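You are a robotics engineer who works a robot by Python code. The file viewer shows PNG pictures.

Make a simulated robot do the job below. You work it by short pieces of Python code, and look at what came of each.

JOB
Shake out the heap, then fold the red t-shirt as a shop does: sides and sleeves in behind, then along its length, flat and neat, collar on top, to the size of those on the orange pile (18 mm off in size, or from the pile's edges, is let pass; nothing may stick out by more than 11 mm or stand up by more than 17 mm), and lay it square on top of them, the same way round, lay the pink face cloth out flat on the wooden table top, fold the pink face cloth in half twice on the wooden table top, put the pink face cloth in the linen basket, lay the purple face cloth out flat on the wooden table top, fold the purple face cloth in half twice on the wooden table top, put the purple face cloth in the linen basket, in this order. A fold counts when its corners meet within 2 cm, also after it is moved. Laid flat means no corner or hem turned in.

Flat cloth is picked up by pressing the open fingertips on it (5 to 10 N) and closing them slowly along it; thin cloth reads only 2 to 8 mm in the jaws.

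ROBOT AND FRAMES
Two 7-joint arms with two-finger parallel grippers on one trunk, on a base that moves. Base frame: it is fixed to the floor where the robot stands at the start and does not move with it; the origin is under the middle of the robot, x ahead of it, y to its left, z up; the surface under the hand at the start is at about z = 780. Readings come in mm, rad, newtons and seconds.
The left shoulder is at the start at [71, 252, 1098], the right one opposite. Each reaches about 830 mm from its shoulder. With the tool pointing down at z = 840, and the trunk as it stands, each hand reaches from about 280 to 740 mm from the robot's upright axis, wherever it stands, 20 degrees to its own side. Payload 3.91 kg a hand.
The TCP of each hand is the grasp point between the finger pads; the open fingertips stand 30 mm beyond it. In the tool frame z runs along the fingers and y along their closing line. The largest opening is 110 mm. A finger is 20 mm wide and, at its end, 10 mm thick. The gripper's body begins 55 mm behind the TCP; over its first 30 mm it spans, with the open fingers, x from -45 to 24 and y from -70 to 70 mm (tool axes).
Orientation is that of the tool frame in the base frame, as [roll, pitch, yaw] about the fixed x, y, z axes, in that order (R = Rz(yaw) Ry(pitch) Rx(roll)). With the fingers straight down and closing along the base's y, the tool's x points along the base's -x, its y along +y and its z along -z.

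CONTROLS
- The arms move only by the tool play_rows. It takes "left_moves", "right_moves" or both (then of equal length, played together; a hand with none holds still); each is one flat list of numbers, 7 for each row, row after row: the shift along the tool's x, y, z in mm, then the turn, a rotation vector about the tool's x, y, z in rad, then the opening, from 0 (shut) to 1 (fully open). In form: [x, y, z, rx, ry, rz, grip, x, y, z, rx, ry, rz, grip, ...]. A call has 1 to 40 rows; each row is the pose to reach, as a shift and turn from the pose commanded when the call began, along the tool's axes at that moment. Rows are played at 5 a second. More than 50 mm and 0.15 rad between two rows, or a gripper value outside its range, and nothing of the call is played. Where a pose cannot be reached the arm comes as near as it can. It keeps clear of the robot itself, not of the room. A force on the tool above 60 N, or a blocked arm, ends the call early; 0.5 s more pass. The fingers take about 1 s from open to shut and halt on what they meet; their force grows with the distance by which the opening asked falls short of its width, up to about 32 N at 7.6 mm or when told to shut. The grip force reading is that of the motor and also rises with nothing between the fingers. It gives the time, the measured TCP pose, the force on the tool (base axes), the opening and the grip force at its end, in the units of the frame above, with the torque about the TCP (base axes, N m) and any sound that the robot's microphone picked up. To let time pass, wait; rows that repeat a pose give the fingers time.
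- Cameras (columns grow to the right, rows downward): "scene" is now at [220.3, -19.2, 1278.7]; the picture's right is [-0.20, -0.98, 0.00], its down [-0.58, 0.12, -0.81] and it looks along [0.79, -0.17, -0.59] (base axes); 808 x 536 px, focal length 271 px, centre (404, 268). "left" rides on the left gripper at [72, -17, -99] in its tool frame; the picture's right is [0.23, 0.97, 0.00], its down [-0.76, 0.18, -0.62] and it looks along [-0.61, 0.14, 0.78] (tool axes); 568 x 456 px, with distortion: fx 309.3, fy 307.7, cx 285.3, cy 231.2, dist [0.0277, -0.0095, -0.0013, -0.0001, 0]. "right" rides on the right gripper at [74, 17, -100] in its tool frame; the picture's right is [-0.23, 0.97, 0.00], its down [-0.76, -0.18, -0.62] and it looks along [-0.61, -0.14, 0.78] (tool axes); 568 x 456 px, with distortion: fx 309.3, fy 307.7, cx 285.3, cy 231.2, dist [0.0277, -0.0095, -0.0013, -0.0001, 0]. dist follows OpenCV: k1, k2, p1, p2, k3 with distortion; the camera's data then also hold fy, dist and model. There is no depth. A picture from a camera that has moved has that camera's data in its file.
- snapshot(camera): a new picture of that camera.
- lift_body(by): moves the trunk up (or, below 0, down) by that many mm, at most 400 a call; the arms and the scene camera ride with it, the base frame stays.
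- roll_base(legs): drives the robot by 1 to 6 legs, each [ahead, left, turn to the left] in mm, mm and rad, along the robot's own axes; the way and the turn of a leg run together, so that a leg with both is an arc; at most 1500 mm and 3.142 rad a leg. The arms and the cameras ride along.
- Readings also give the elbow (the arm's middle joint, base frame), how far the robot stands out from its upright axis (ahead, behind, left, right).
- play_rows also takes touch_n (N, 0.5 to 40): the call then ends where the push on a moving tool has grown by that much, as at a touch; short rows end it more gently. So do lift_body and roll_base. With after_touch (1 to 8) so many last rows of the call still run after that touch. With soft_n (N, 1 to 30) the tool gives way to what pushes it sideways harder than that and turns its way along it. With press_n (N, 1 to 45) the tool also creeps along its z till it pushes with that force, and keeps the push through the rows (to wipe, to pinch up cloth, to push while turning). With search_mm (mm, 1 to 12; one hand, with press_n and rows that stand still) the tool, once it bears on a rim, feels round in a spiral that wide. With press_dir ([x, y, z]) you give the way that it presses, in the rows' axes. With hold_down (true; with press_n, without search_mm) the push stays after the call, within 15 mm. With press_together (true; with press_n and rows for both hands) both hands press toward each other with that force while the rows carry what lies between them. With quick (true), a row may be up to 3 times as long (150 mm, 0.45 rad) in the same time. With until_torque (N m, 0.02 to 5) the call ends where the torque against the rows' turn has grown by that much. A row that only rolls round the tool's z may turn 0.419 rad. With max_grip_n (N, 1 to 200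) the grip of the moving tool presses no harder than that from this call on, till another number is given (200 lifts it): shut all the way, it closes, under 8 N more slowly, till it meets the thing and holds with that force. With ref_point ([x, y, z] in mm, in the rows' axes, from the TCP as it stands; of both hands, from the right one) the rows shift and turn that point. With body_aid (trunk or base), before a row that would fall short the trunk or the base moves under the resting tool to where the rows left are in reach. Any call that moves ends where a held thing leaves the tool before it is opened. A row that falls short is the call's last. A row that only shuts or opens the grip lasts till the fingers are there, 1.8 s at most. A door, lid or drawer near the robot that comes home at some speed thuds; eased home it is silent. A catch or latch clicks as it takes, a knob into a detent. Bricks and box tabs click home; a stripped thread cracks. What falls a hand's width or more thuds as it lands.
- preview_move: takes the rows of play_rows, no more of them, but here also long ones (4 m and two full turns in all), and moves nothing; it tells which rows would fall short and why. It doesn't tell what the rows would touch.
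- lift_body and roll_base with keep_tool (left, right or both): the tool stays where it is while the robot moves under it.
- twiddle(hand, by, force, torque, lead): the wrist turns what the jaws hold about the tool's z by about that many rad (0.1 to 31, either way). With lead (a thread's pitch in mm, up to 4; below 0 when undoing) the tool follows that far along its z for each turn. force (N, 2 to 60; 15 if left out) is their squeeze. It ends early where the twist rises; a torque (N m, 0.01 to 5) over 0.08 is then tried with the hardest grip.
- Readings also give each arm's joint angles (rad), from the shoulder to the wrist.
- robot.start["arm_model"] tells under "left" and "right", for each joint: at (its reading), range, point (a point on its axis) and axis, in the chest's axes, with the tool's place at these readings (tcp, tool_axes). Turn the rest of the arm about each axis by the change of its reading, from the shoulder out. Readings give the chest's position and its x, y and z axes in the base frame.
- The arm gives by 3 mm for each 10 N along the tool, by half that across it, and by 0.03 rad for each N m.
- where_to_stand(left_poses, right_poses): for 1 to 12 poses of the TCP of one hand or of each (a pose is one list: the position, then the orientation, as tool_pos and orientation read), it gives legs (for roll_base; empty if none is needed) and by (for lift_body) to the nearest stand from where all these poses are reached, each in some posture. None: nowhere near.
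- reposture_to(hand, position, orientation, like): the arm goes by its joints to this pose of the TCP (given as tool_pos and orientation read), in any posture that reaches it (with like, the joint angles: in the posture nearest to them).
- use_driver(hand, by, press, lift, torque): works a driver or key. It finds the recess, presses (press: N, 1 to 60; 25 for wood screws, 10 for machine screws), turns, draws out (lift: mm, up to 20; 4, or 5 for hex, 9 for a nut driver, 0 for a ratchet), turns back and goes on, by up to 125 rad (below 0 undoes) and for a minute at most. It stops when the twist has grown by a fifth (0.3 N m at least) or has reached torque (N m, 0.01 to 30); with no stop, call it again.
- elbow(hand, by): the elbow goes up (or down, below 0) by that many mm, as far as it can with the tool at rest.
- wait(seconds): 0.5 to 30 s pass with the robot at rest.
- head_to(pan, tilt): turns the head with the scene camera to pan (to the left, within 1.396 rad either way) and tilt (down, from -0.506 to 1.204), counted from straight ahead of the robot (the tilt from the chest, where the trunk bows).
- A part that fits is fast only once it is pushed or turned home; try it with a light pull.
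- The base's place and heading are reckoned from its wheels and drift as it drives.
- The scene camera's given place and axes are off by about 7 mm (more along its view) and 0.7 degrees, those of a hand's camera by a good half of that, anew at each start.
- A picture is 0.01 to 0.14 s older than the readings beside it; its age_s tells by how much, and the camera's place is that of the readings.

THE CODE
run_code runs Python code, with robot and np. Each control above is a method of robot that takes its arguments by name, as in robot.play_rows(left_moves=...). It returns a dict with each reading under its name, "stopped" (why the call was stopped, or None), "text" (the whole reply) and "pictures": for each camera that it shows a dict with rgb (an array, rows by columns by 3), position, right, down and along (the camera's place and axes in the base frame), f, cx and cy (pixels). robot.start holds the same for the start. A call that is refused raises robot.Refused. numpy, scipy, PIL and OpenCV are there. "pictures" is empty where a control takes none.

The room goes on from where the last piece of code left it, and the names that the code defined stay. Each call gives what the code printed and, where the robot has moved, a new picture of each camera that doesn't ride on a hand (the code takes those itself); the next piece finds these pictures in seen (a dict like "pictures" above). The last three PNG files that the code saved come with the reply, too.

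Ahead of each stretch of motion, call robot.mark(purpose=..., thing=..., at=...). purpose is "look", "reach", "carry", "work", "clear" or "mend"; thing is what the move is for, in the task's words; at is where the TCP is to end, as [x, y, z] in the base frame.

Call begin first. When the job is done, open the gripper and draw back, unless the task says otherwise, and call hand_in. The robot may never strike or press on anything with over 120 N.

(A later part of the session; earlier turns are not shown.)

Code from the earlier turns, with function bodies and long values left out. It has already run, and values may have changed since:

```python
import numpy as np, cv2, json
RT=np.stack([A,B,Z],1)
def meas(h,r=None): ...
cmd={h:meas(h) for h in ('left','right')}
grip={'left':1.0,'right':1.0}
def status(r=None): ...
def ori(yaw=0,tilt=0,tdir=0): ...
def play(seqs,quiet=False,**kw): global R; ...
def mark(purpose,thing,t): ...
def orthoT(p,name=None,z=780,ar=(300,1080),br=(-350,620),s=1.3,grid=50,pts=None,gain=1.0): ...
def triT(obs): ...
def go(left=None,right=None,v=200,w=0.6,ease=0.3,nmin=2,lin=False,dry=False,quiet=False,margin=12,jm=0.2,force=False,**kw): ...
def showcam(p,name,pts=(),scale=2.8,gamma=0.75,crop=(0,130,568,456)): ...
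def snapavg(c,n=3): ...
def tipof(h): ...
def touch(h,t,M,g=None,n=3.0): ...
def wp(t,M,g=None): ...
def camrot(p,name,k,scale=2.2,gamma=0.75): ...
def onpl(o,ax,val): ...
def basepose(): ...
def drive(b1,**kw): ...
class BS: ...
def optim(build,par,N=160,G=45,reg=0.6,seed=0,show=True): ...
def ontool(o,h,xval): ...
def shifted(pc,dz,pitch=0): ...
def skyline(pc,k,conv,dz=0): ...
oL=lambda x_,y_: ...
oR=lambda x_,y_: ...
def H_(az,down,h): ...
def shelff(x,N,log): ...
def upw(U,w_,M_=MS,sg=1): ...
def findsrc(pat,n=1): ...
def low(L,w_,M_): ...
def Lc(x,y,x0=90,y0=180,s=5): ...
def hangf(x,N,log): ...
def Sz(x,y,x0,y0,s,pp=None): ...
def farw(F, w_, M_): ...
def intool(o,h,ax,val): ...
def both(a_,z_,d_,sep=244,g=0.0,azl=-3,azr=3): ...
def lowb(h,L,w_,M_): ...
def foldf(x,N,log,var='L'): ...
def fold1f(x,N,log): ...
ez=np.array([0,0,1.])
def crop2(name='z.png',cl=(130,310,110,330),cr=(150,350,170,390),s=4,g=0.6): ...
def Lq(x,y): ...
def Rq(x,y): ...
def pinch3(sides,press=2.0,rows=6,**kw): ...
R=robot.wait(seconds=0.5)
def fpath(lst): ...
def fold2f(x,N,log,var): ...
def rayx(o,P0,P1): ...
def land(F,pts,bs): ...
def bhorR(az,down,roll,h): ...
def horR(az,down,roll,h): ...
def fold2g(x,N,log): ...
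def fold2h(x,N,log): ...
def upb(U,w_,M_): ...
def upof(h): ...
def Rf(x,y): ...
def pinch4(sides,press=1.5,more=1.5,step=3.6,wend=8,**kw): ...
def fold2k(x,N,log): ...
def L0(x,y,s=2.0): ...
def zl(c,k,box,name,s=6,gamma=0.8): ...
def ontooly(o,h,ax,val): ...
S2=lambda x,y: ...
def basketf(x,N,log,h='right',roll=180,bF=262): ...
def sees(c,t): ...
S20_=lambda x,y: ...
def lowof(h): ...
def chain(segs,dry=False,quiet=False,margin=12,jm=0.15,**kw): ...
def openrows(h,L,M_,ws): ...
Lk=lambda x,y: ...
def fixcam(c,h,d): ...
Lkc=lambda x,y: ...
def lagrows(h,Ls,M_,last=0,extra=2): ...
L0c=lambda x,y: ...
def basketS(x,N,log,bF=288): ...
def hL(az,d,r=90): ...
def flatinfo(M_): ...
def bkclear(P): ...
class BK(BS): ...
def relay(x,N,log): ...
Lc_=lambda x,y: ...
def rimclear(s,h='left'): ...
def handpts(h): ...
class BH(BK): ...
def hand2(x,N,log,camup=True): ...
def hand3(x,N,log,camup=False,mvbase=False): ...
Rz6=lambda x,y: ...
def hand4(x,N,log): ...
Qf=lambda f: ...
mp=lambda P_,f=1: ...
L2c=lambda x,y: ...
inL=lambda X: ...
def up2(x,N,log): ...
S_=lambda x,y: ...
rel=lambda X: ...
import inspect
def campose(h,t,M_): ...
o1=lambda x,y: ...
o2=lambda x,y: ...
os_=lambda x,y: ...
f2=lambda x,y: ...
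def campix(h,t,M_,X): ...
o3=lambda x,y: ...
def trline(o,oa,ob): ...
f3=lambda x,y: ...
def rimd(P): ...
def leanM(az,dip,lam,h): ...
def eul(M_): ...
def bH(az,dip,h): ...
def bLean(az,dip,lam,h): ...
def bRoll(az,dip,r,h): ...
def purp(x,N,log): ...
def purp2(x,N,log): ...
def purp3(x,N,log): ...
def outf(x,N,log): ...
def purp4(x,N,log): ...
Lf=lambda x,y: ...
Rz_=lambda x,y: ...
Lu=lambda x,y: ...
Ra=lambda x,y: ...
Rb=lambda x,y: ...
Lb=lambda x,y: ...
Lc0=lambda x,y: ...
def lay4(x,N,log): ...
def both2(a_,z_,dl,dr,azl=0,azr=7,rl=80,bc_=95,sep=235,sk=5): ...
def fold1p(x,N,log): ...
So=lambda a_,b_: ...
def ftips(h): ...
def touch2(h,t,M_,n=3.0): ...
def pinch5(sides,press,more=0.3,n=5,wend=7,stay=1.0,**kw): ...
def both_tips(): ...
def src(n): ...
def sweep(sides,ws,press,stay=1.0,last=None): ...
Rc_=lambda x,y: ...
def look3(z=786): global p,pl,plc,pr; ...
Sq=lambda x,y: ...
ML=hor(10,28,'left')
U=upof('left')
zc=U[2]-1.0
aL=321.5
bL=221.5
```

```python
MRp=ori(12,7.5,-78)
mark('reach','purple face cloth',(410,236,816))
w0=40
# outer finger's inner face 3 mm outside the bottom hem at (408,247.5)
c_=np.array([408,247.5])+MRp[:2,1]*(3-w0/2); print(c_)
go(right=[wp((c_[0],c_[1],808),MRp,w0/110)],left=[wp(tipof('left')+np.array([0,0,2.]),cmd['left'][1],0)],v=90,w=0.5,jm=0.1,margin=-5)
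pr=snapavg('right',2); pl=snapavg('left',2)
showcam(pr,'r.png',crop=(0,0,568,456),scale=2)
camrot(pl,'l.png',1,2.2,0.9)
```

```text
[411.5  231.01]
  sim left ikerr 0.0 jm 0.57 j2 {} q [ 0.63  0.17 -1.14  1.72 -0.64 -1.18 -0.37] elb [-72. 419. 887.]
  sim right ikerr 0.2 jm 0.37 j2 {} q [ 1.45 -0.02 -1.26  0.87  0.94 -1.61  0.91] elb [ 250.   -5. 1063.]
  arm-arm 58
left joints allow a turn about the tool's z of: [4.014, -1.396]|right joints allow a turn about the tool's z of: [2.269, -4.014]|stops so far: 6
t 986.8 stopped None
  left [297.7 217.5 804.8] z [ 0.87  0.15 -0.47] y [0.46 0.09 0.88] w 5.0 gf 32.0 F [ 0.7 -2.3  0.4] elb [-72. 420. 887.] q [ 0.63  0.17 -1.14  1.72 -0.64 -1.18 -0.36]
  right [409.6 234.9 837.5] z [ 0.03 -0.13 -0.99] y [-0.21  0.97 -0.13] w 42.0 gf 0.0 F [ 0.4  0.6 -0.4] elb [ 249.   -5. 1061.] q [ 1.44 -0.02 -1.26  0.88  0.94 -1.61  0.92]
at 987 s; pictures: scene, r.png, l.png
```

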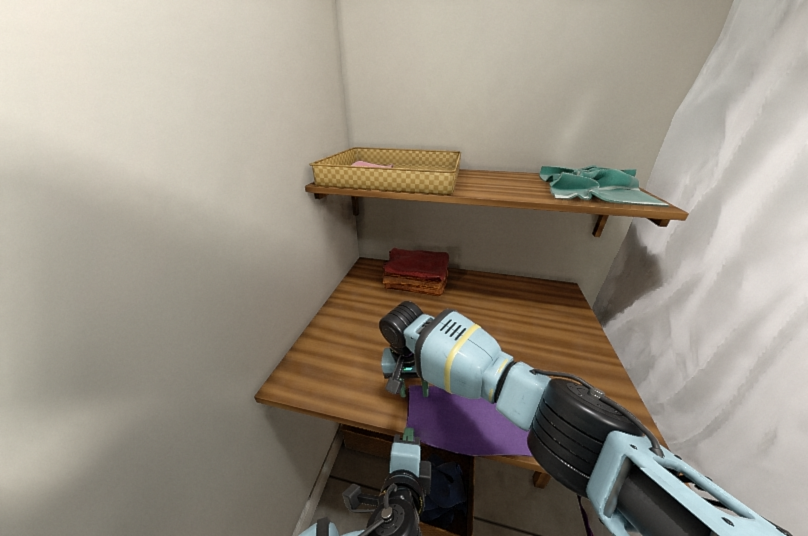

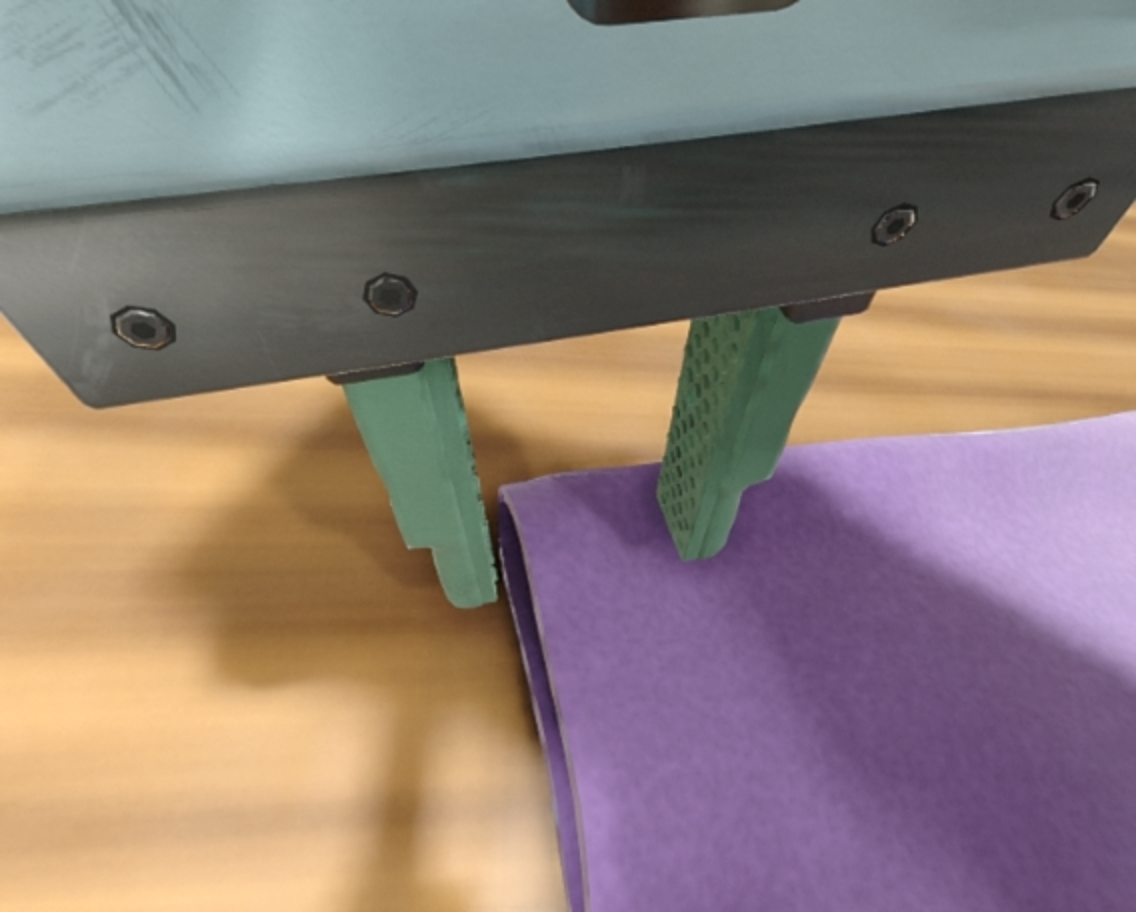

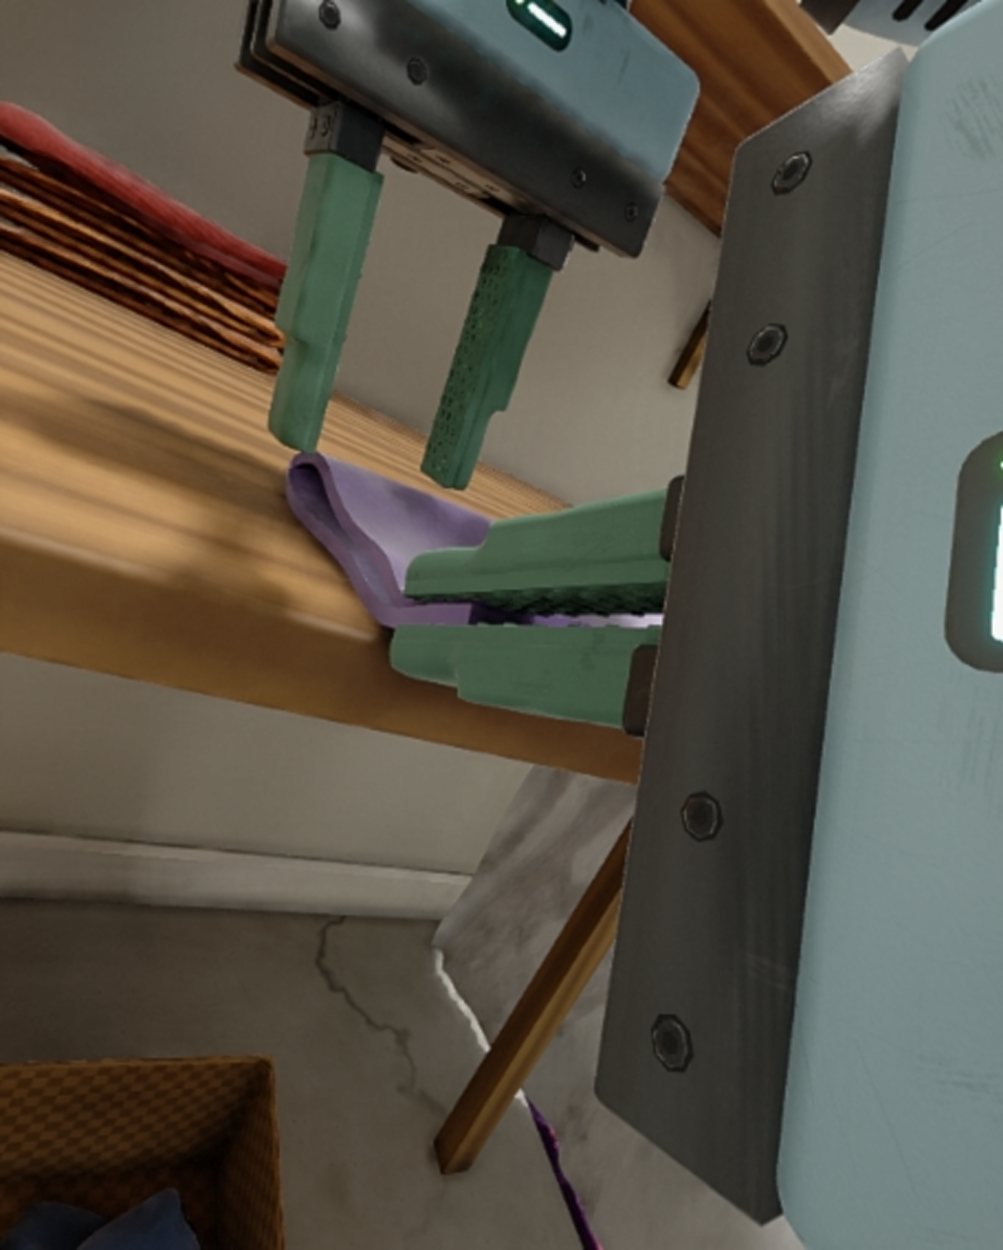

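```python
for q_ in [(499,540),(512,600),(527,680),(545,780)]: print('low',onpl(Rf(*q_),2,786))
for q_,z_ in [((503,490),799),((525,550),798),((545,630),796),((566,750),792)]: print('top',onpl(Rf(*q_),2,z_))
print('finger',ontool(Rf(497,600),'right',10), ontool(Rf(682,560),'right',10))
p_,M_=meas('right'); 
for sx in (10,-10): print(p_+M_@np.array([sx,21,30]), p_+M_@np.array([sx,-21,30]))
```

```text
low [421.7 248.5 786. ]
low [404.2 244.4 786. ]
low [384.2 240.2 786. ]
low [363.4 236.  786. ]
top [429.  248.4 799. ]
top [411.7 242.2 798. ]
top [392.  237.1 796. ]
top [367.7 232.3 792. ]
finger [10.  20.6 34.1] [ 10.  -23.5  33.8]
[396.39 249.36 805.  ] [405.06 208.63 810.47]
[415.95 253.53 805.04] [424.62 212.8  810.51]
at 987 s; pictures: none, as the robot has not moved
```

```python
grip['right']=42/110
touch('right',(411.5,228,783),MRp,42/110,n=3.0)
print(ftips('right'))
mark('work','purple face cloth',(414,214,816))
P0=cmd['right'][0].copy()
def prow(w_,g_,press):
    return (P0-MRp[:,1]*(42-w_)/2-ez*press,MRp,g_/110)
play({'right':[prow(38.5,42,1.6),prow(35,38.5,1.8),prow(31.5,35,2.0),prow(28,31.5,2.2),prow(28,28,2.2)]})
pr=snapavg('right',2); pl=snapavg('left',2)
showcam(pr,'r.png',crop=(0,0,568,456),scale=2)
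camrot(pl,'l.png',1,2.2,0.9)
```

```text
right joints allow a turn about the tool's z of: [2.269, -3.84]|stops so far: 6|stopped in row 6 (right hand): the force on the tool changed by as much as was asked; the commanded pose now lies on the row's line, as far along as the tool got
right touch at [410.6  228.47 787.36] F [0.6 1.1 1.3] True
[array([424.77, 210.21, 790.11]), array([405.21, 206.04, 790.07]), array([416.1 , 250.94, 784.64]), array([396.54, 246.77, 784.6 ])]
right joints allow a turn about the tool's z of: [2.269, -3.84]|stops so far: 6
t 990.2 stopped None
  left [297.4 217.5 804.7] z [ 0.87  0.15 -0.47] y [0.46 0.09 0.88] w 5.0 gf 31.6 F [ 1.1 -2.2  0.2] elb [-72. 420. 887.] q [ 0.63  0.17 -1.14  1.72 -0.64 -1.18 -0.36]
  right [411.2 226.1 816.7] z [ 0.02 -0.13 -0.99] y [-0.21  0.97 -0.14] w 28.0 gf 0.2 F [0.2 1.8 4.5] elb [ 246.   -8. 1053.] q [ 1.42 -0.02 -1.26  0.85  0.92 -1.58  0.89]
at 990 s; pictures: scene, r.png, l.png
```

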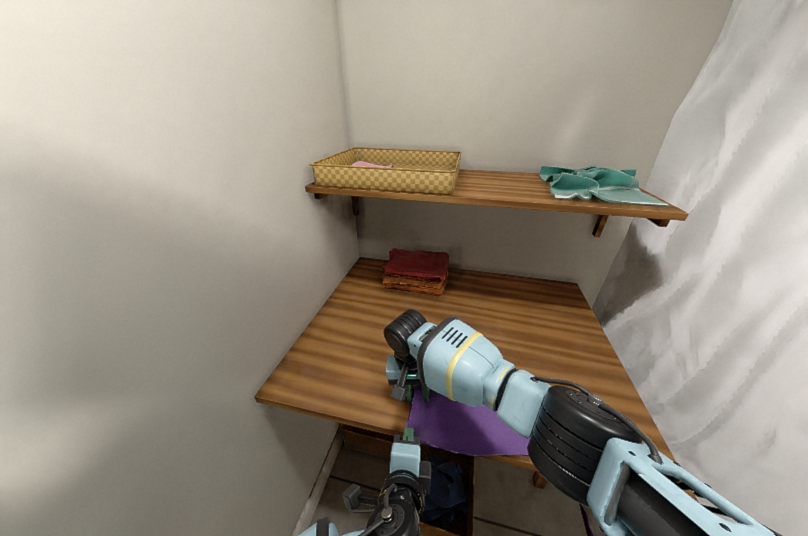

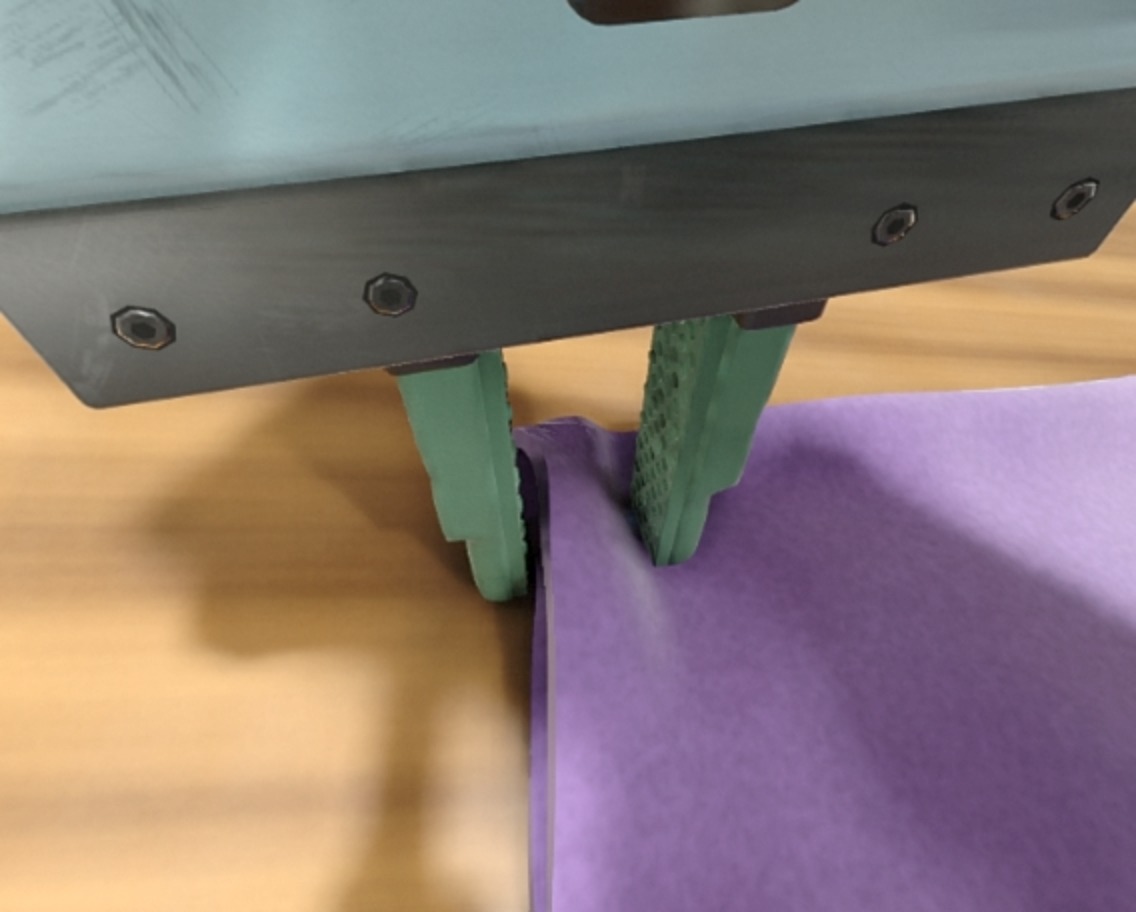

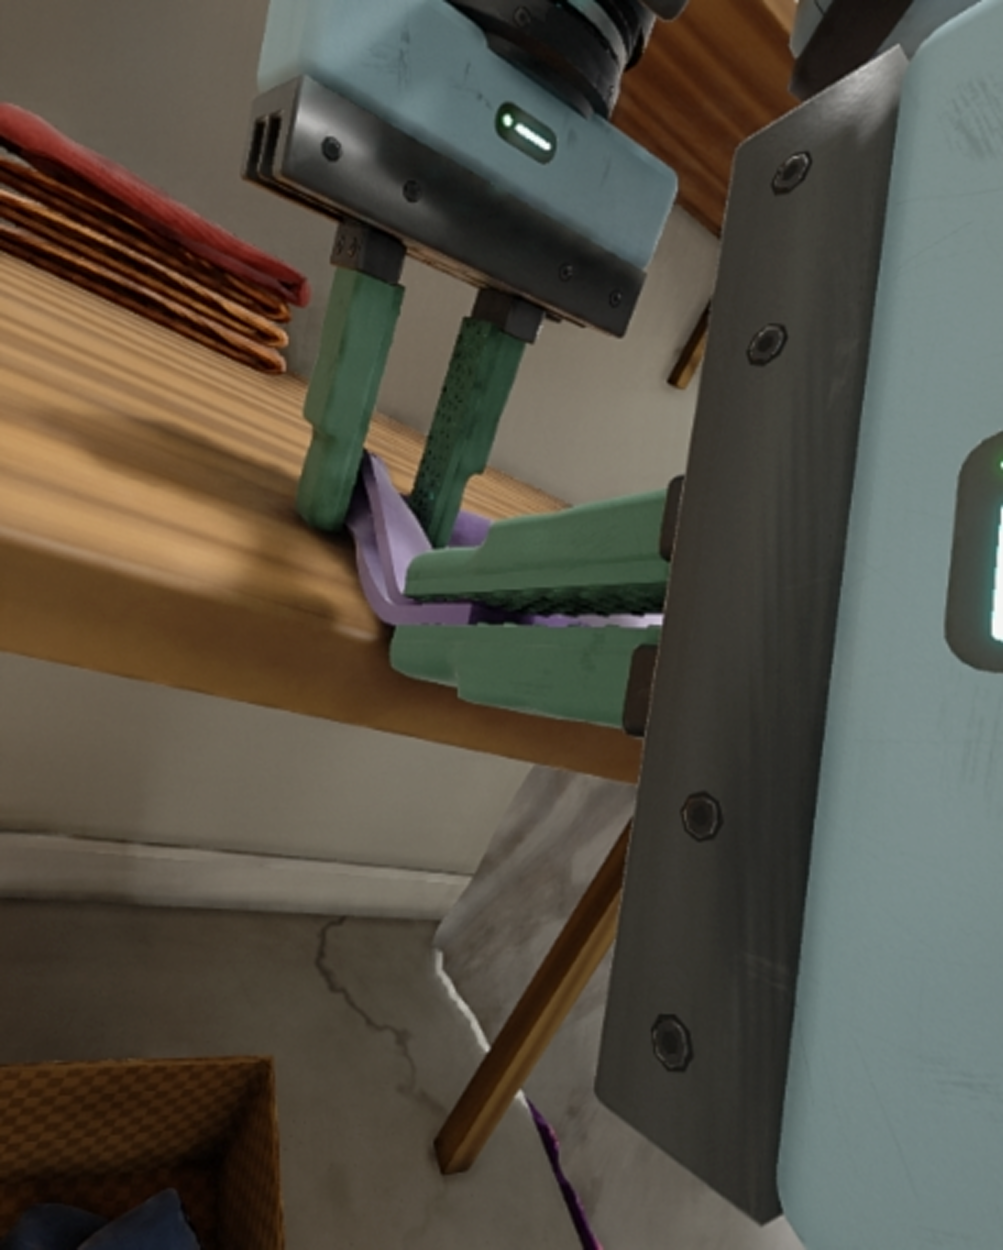

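```python
play({'right':[prow(24.5,28,2.4),prow(21,24.5,2.6),prow(17.5,21,2.8),prow(14,17.5,3.0),prow(10,14,3.0),prow(9,0,3.0),prow(9,0,3.0),prow(9,0,3.0)]})
pr=snapavg('right',2); pl=snapavg('left',2); p=snapavg('scene',3)
showcam(pr,'r.png',crop=(0,0,568,456),scale=2)
camrot(pl,'l.png',1,2.2,0.9)
orthoT(p,'o.png',788,(280,560),(-100,330),2.4); None
```

```text
right joints allow a turn about the tool's z of: [2.269, -4.014]|stops so far: 6
t 992.4 stopped None
  left [298.3 217.2 805.3] z [ 0.87  0.15 -0.46] y [0.46 0.08 0.89] w 5.0 gf 31.5 F [ 4.2 -3.   0.6] elb [-72. 420. 887.] q [ 0.63  0.17 -1.14  1.72 -0.64 -1.17 -0.36]
  right [411.9 217.5 817.8] z [ 0.02 -0.13 -0.99] y [-0.21  0.97 -0.13] w 7.8 gf 30.4 F [-2.1  2.1  5.4] elb [ 249.  -19. 1050.] q [ 1.41  0.02 -1.25  0.9   0.92 -1.59  0.9 ]
at 992 s; pictures: scene, r.png, l.png, o.png
```

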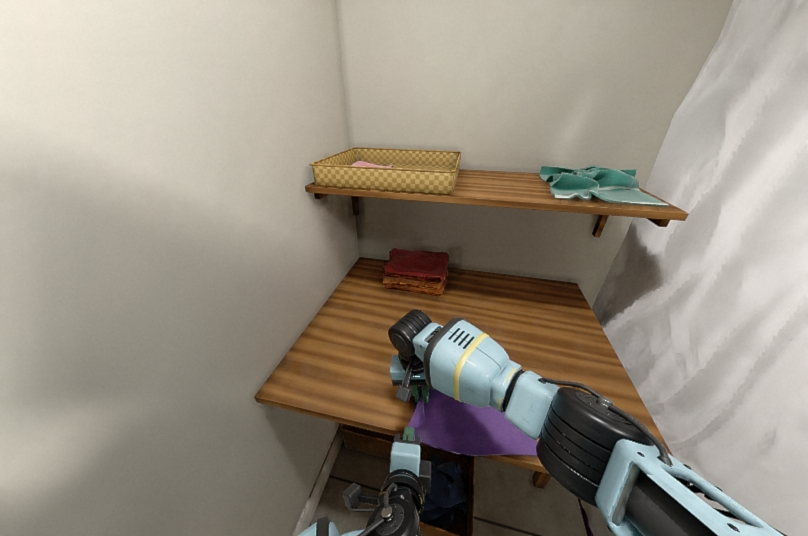

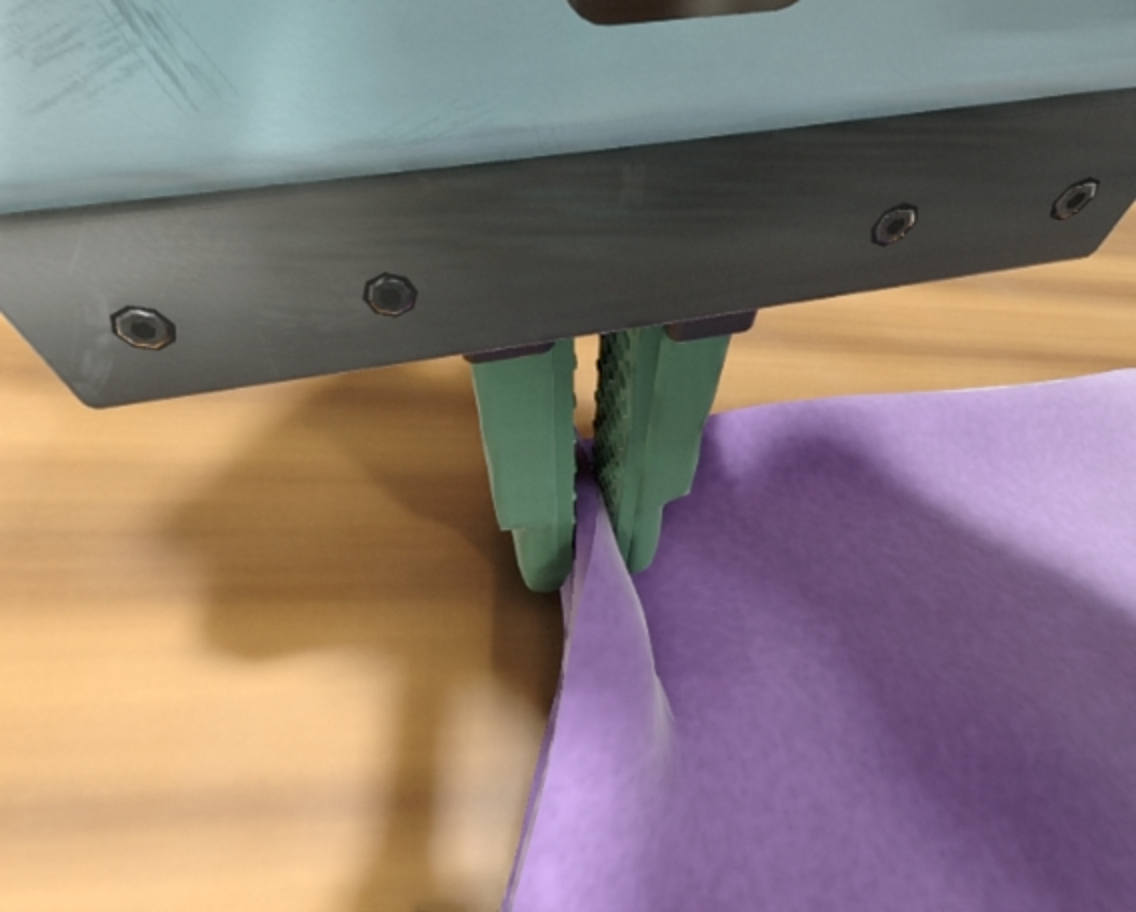

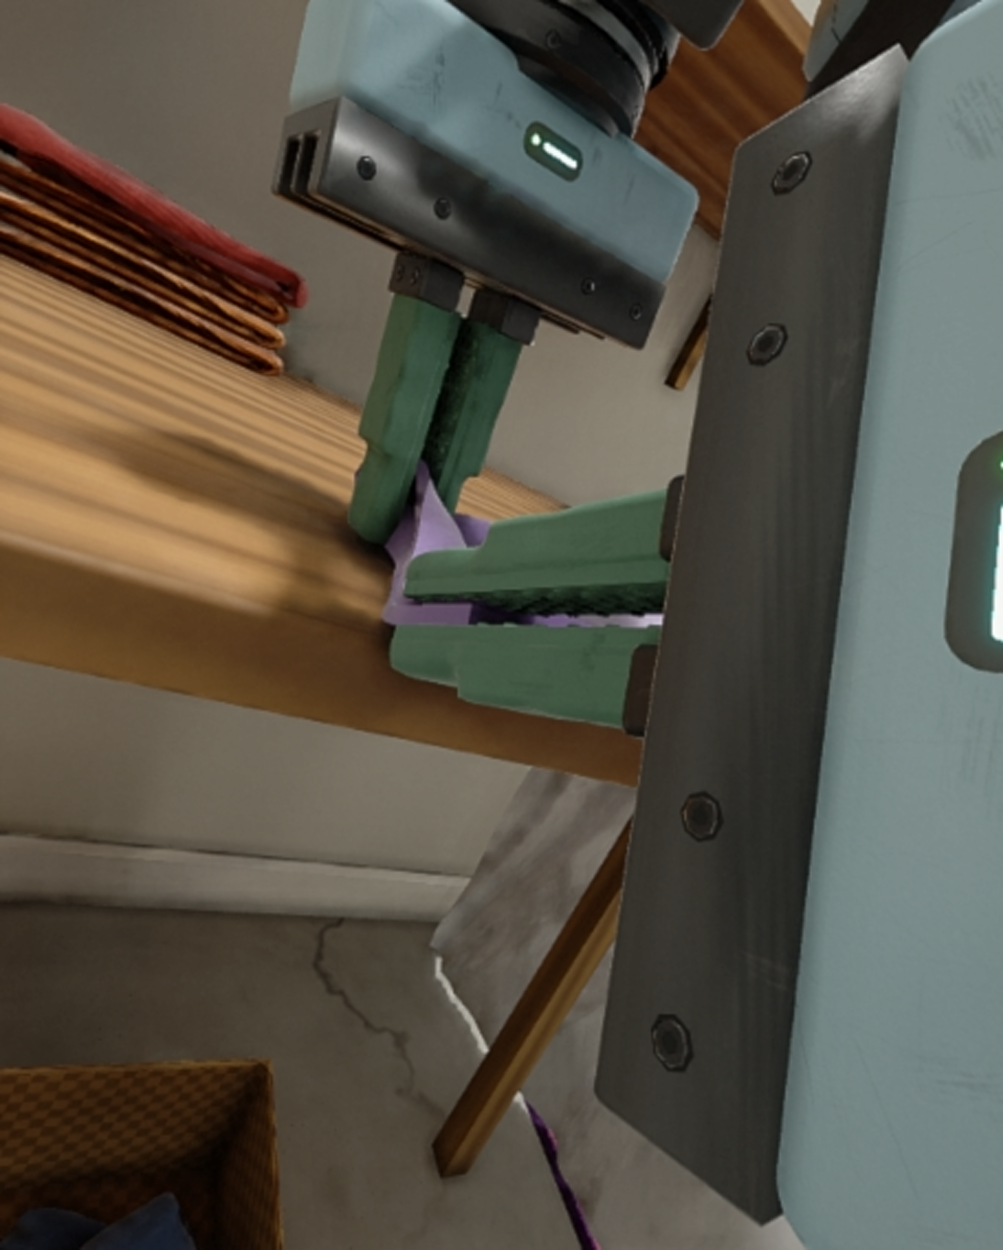

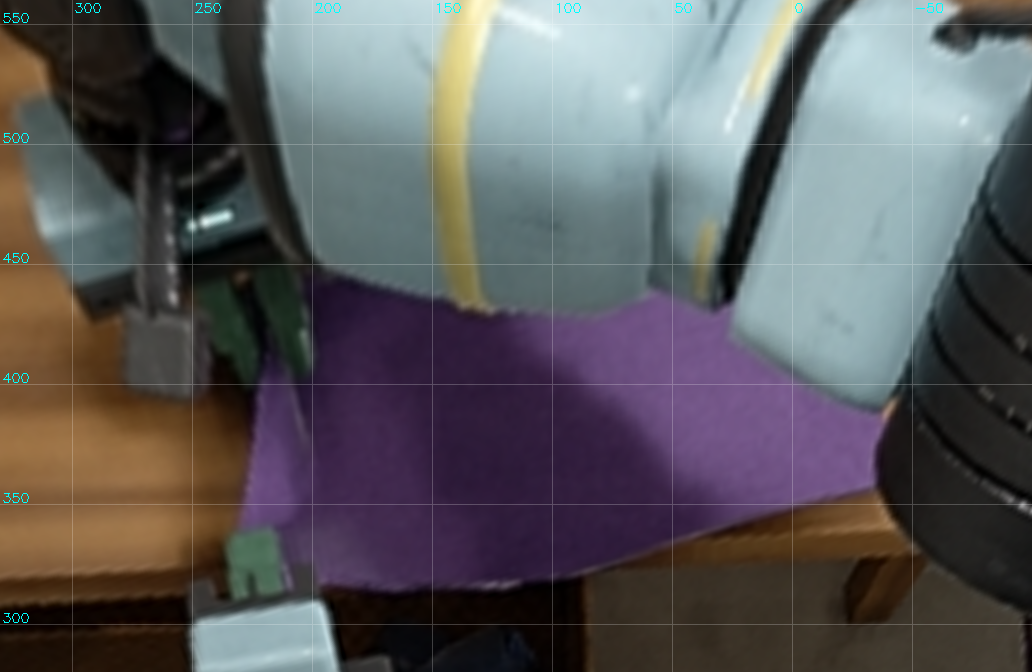

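```python
print(tipof('left'),tipof('right'))
Lw=[wp((332,222,802),horR(9,28,2,'left'),0),wp((352,221,806),horR(5,28,10,'left'),0),wp((364,215,826),horR(2,26,36,'left'),0),wp((367,206,848),horR(2,23,66,'left'),0)]
Rw=[wp((416,214,798),ori(11,7,-80),0),wp((436,213,802),ori(7,5,-82),0),wp((447,213,821),ori(6,0,-82),0),wp((448,212,843),ori(8,6,100),0)]
s=go(left=Lw,right=Rw,v=80,w=0.65,dry=True)
print([round(float(np.linalg.norm((a_[0]+30*a_[1][:,2])-(b_[0]+30*b_[1][:,2]))),1) for a_,b_ in zip(s['left'],s['right'])])
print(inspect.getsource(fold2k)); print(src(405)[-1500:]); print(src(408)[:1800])
```

```text
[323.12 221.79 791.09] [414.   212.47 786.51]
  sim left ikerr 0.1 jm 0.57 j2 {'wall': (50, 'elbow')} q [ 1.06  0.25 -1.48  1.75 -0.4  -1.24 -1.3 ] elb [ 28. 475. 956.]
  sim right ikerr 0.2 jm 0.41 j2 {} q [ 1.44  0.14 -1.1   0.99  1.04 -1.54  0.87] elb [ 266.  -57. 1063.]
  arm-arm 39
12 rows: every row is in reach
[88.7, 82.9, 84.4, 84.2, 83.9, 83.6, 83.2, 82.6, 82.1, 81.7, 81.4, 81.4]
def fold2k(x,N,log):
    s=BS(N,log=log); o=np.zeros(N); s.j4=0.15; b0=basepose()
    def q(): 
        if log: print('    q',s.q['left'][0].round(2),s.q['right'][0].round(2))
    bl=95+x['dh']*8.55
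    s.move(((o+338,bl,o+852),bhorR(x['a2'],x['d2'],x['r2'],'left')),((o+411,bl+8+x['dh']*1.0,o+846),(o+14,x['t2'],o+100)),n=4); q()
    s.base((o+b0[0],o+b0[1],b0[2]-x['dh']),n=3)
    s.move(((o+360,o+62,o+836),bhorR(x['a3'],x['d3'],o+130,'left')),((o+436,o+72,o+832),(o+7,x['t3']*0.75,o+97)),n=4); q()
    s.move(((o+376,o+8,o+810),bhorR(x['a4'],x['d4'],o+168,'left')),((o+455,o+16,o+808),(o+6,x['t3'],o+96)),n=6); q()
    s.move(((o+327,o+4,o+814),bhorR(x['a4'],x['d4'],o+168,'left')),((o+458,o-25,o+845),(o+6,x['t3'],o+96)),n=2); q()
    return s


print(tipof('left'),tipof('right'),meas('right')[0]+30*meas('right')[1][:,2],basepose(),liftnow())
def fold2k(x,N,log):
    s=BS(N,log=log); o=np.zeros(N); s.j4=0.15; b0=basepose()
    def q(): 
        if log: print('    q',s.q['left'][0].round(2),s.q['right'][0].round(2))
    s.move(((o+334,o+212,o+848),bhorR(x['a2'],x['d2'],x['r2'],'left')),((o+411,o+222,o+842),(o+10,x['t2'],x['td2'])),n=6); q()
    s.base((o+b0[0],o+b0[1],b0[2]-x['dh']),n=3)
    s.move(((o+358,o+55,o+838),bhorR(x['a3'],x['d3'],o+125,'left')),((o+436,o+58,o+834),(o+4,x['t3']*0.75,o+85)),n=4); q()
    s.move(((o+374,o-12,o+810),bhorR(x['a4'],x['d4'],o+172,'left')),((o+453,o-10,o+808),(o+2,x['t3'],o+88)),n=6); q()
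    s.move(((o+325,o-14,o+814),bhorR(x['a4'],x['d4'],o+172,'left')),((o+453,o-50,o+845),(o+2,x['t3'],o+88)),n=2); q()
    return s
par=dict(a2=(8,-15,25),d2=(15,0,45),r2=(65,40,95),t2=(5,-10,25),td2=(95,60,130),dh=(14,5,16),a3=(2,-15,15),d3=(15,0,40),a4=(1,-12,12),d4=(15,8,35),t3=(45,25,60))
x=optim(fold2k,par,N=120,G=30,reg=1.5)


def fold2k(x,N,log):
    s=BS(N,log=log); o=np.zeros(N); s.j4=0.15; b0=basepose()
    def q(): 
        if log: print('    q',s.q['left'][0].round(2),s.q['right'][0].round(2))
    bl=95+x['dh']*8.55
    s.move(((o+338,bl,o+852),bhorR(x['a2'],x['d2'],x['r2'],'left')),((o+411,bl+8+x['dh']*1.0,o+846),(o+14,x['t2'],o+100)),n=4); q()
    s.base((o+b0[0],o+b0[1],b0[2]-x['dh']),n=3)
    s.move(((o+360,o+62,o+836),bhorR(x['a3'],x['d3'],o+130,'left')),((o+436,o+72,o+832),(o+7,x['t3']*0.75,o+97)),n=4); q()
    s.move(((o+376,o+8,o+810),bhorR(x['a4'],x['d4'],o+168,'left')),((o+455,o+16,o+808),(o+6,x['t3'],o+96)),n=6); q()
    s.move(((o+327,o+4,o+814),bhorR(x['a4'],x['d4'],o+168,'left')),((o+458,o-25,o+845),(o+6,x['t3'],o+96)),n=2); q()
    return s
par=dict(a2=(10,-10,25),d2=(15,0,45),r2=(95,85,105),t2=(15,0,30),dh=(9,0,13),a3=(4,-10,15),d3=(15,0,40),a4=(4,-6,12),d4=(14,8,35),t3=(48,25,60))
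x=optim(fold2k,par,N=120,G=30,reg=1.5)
at 992 s; pictures: scene
```

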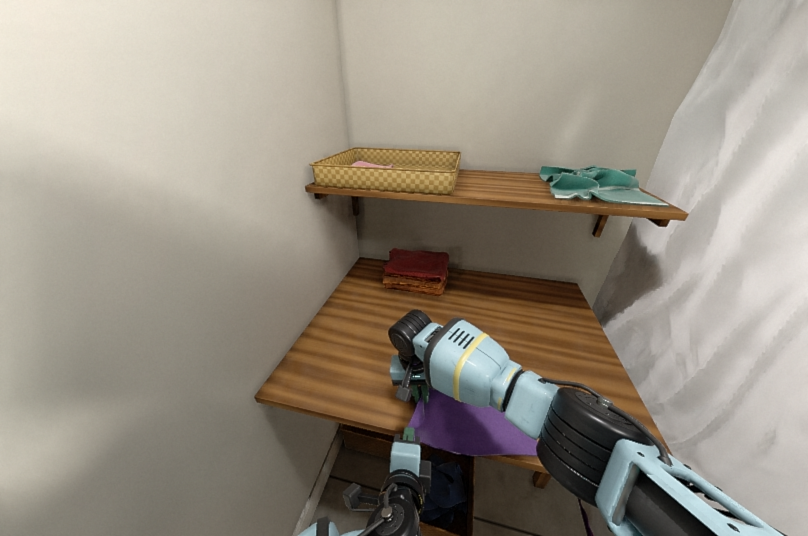

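```python
mark('work','purple face cloth',(448,209,873))
Rw=[wp((417,214,798),ori(11,7,-80),0),wp((437,213,802),ori(7,5,-82),0),wp((448.5,213,821),ori(6,0,-82),0),wp((450,212,843),ori(8,6,100),0)]
go(left=Lw,right=Rw,v=80,w=0.65,quiet=True,margin=-5); status()
pr=snapavg('right',2); pl=snapavg('left',2); p=snapavg('scene',3)
showcam(pr,'r.png',crop=(0,0,568,456),scale=2)
camrot(pl,'l.png',2,2.0,0.8)
orthoT(p,'o.png',788,(280,560),(-100,330),2.4); None
```

```text
left joints allow a turn about the tool's z of: [2.793, -2.443]|right joints allow a turn about the tool's z of: [2.269, -3.84]|stops so far: 6
t 995.2 stopped None
  left [340.1 205.9 859.5] z [ 0.92  0.03 -0.39] y [ 0.19 -0.91  0.38] w 5.0 gf 31.9 F [ 1.3 -1.9 -0.5] elb [ 27. 474. 955.] q [ 1.05  0.26 -1.48  1.74 -0.42 -1.23 -1.29]
  right [450.3 208.4 871.8] z [-0.02  0.1  -0.99] y [-0.13  0.99  0.1 ] w 7.2 gf 28.9 F [-0.   0.4 -0.7] elb [ 266.  -56. 1062.] q [ 1.43  0.13 -1.08  0.98  1.02 -1.55  0.86]
at 995 s; pictures: scene, r.png, l.png, o.png
```

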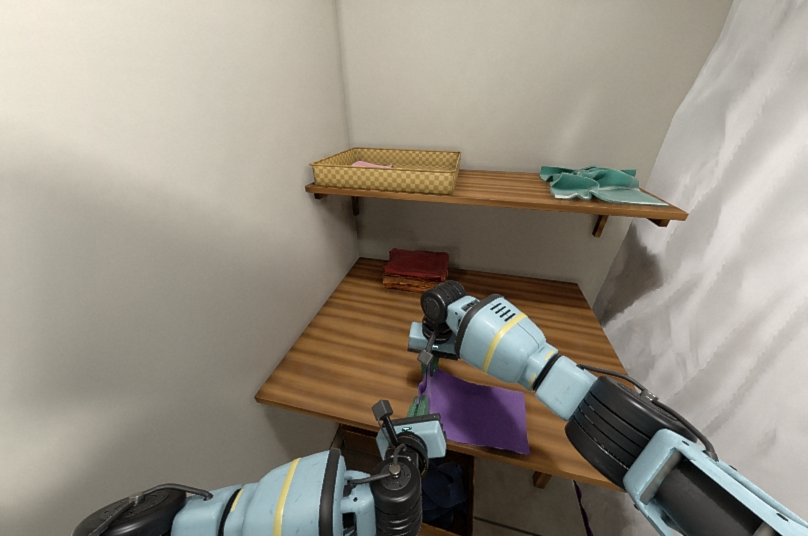

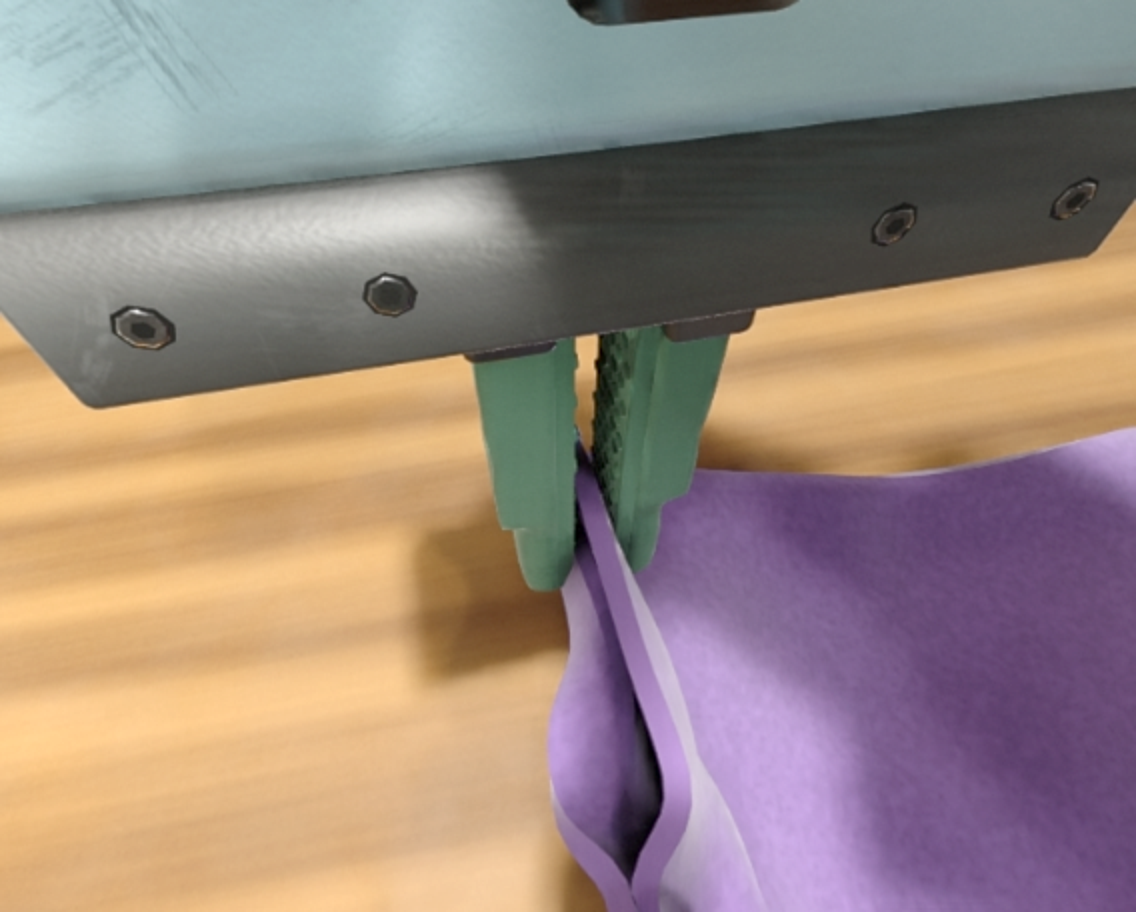

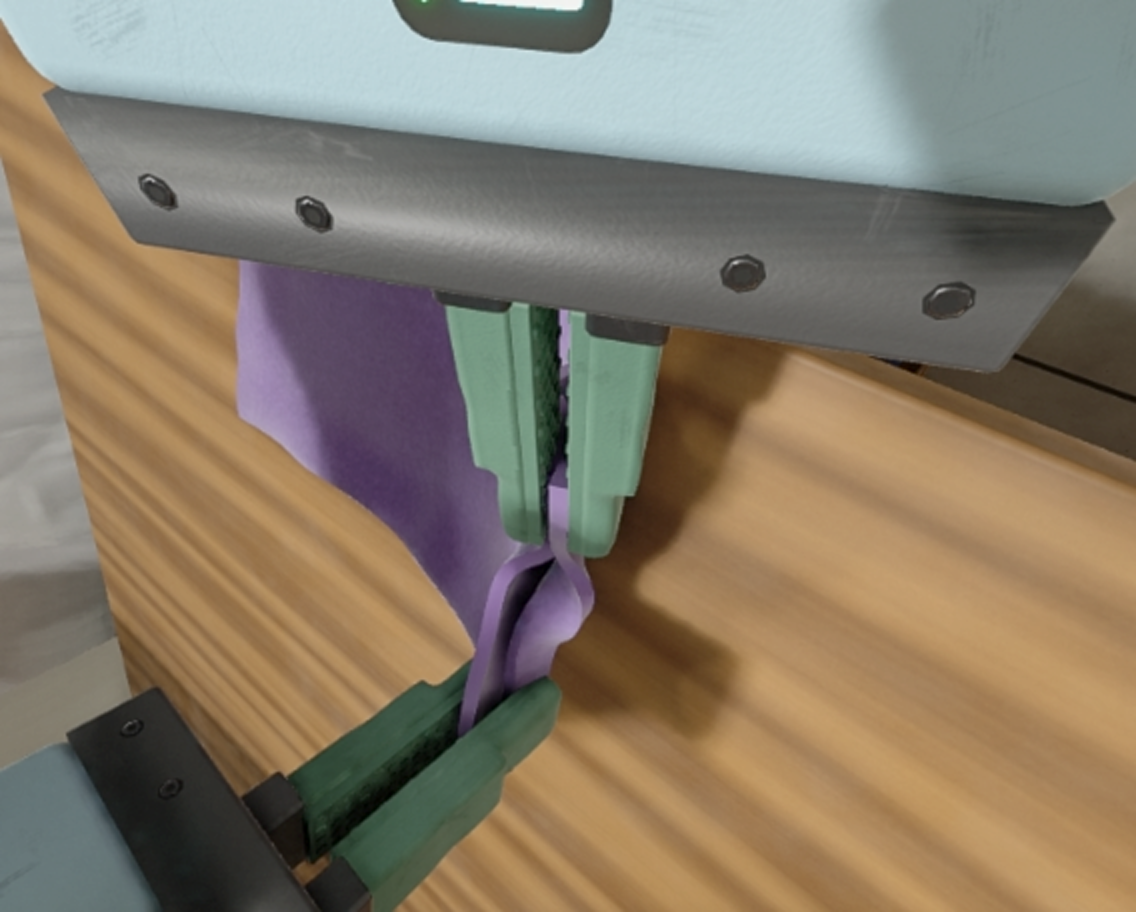

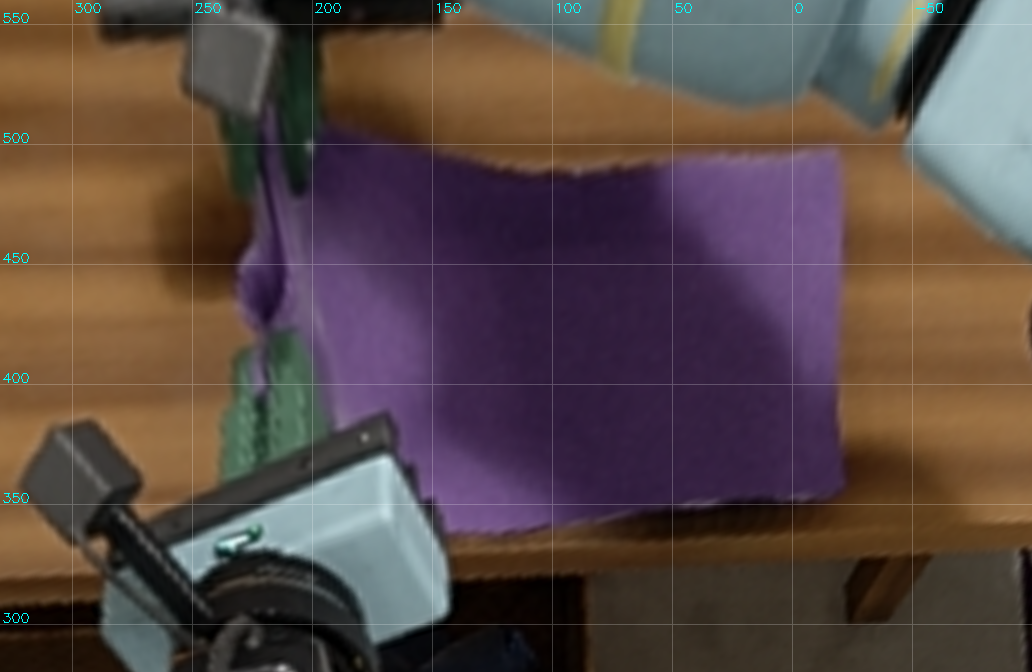

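```python
def fold2p(x,N,log):
    s=BS(N,log=log); o=np.zeros(N); s.j4=0.15; b0=basepose()
    def q(): 
        if log: print('    q',s.q['left'][0].round(2),s.q['right'][0].round(2))
    bl=75+x['dh']*8.9
    s.move(((o+368,bl,o+853),bhorR(x['a2'],x['d2'],x['r2'],'left')),((o+449,bl+8+x['dh']*1.0,o+847),(o+12,x['t2'],o+100)),n=4); q()
    s.base((o+b0[0],o+b0[1],b0[2]-x['dh']),n=3)
    s.move(((o+375,o+45,o+838),bhorR(x['a3'],x['d3'],o+130,'left')),((o+458,o+52,o+832),(o+5,x['t3']*0.7,o+95)),n=4); q()
    s.move(((o+375,o-7,o+809),bhorR(x['a4'],x['d4'],o+167,'left')),((o+460,o+2,o+811),(o+3,x['t3'],o+93)),n=6); q()
    s.move(((o+365,o-50,o+814),bhorR(x['a4'],x['d4'],o+165,'left')),((o+455,o-75,o+850),(o+3,x['t3'],o+75)),n=2); q()
    return s
par=dict(a2=(10,-10,25),d2=(18,0,45),r2=(95,85,105),t2=(15,0,30),dh=(13,5,15),a3=(3,-10,15),d3=(17,0,40),a4=(-3,-8,8),d4=(14,10,30),t3=(50,35,60))
x=optim(fold2p,par,N=120,G=25,reg=1.5)
```

```text
score -3.3 min 4.5 {'a2': 9.0, 'd2': 7.0, 'r2': 95.0, 't2': 15.0, 'dh': 15.0, 'a3': 4.0, 'd3': 13.0, 'a4': -8.0, 'd4': 19.0, 't3': 50.0}
  move {} Lelb [ 42. 452. 959.] Relb [ 262.  -62. 1055.] tips [368. 208. 853.] [449. 232. 847.]
    q [ 1.1   0.16 -1.68  1.58 -0.72 -1.4  -1.49] [ 1.4   0.15 -1.02  1.    1.09 -1.46  0.74]
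  base {} Lelb [124. 392. 959.] Relb [ 203. -161. 1055.] tips [376.  73. 853.] [460.  74. 847.]
  move {'ljm': 42} Lelb [137. 326. 973.] Relb [ 185. -193. 1029.] tips [375.  45. 838.] [458.  52. 832.]
    q [ 1.16 -0.04 -1.73  1.39 -0.5  -1.58 -2.05] [ 1.3   0.24 -0.85  0.92  1.36 -1.37  0.32]
  move {'ljm': 28} Lelb [ 159.  304. 1005.] Relb [ 170. -212. 1013.] tips [375.  -7. 809.] [460.   2. 811.]
    q [ 1.29 -0.11 -1.92  1.32 -0.28 -1.38 -2.59] [ 1.22  0.29 -0.68  0.74  1.57 -1.37  0.01]
  move {'ljm': 4} Lelb [ 145.  264. 1003.] Relb [ 109. -301.  994.] tips [365. -50. 814.] [455. -75. 850.]
    q [ 1.26 -0.23 -1.9   1.19 -0.27 -1.37 -2.59] [ 1.03  0.57 -0.59  1.23  1.55 -1.21  0.1 ]
at 995 s; pictures: none, as the robot has not moved
```

```python
mark('work','purple face cloth',(459,72,876))
go(left=[wp((369,200,853),horR(9,12,95,'left'),0)],right=[wp((450,219,847),ori(13,16,100),0)],v=90,w=0.7,quiet=True,jm=0.15)
b0=basepose(); drive((b0[0],b0[1],b0[2]-14))
print(tipof('left'),tipof('right'))
p=snapavg('scene',2); pr=snapavg('right',2); pl=snapavg('left',2)
showcam(pr,'r.png',crop=(0,0,568,456),scale=2)
camrot(pl,'l.png',0,2.0,0.8)
orthoT(p,'o.png',788,(280,560),(-100,330),2.4); None
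```

```text
left joints allow a turn about the tool's z of: [2.269, -3.84]|right joints allow a turn about the tool's z of: [2.793, -3.665]|stops so far: 6
t 998.1 stopped None
  left [347.2  76.3 859.3] z [ 0.98 -0.08 -0.2 ] y [-0.1  -0.99 -0.08] w 4.8 gf 31.7 F [-0.  -2.4 -0.7] elb [124. 391. 961.] q [ 1.11  0.16 -1.65  1.61 -0.62 -1.41 -1.55]
  right [459.1  63.8 875.6] z [ 0.02  0.28 -0.96] y [0.01 0.96 0.28] w 7.0 gf 27.7 F [ 1.   0.4 -0.1] elb [ 207. -171. 1050.] q [ 1.38  0.19 -1.    1.05  1.1  -1.46  0.72]
base [-141.32  105.86] 0.035 [650.0, 280.0, 330.0, 370.0] chest [-116.76  107.94 1208.5 ] [ 0.94  0.03 -0.33] [-458.0, 56.0]
pose [-141.3  105.9    2. ]
[376.5   74.   853.19] [459.61  72.13 846.79]
at 999 s; pictures: scene, r.png, l.png, o.png
```

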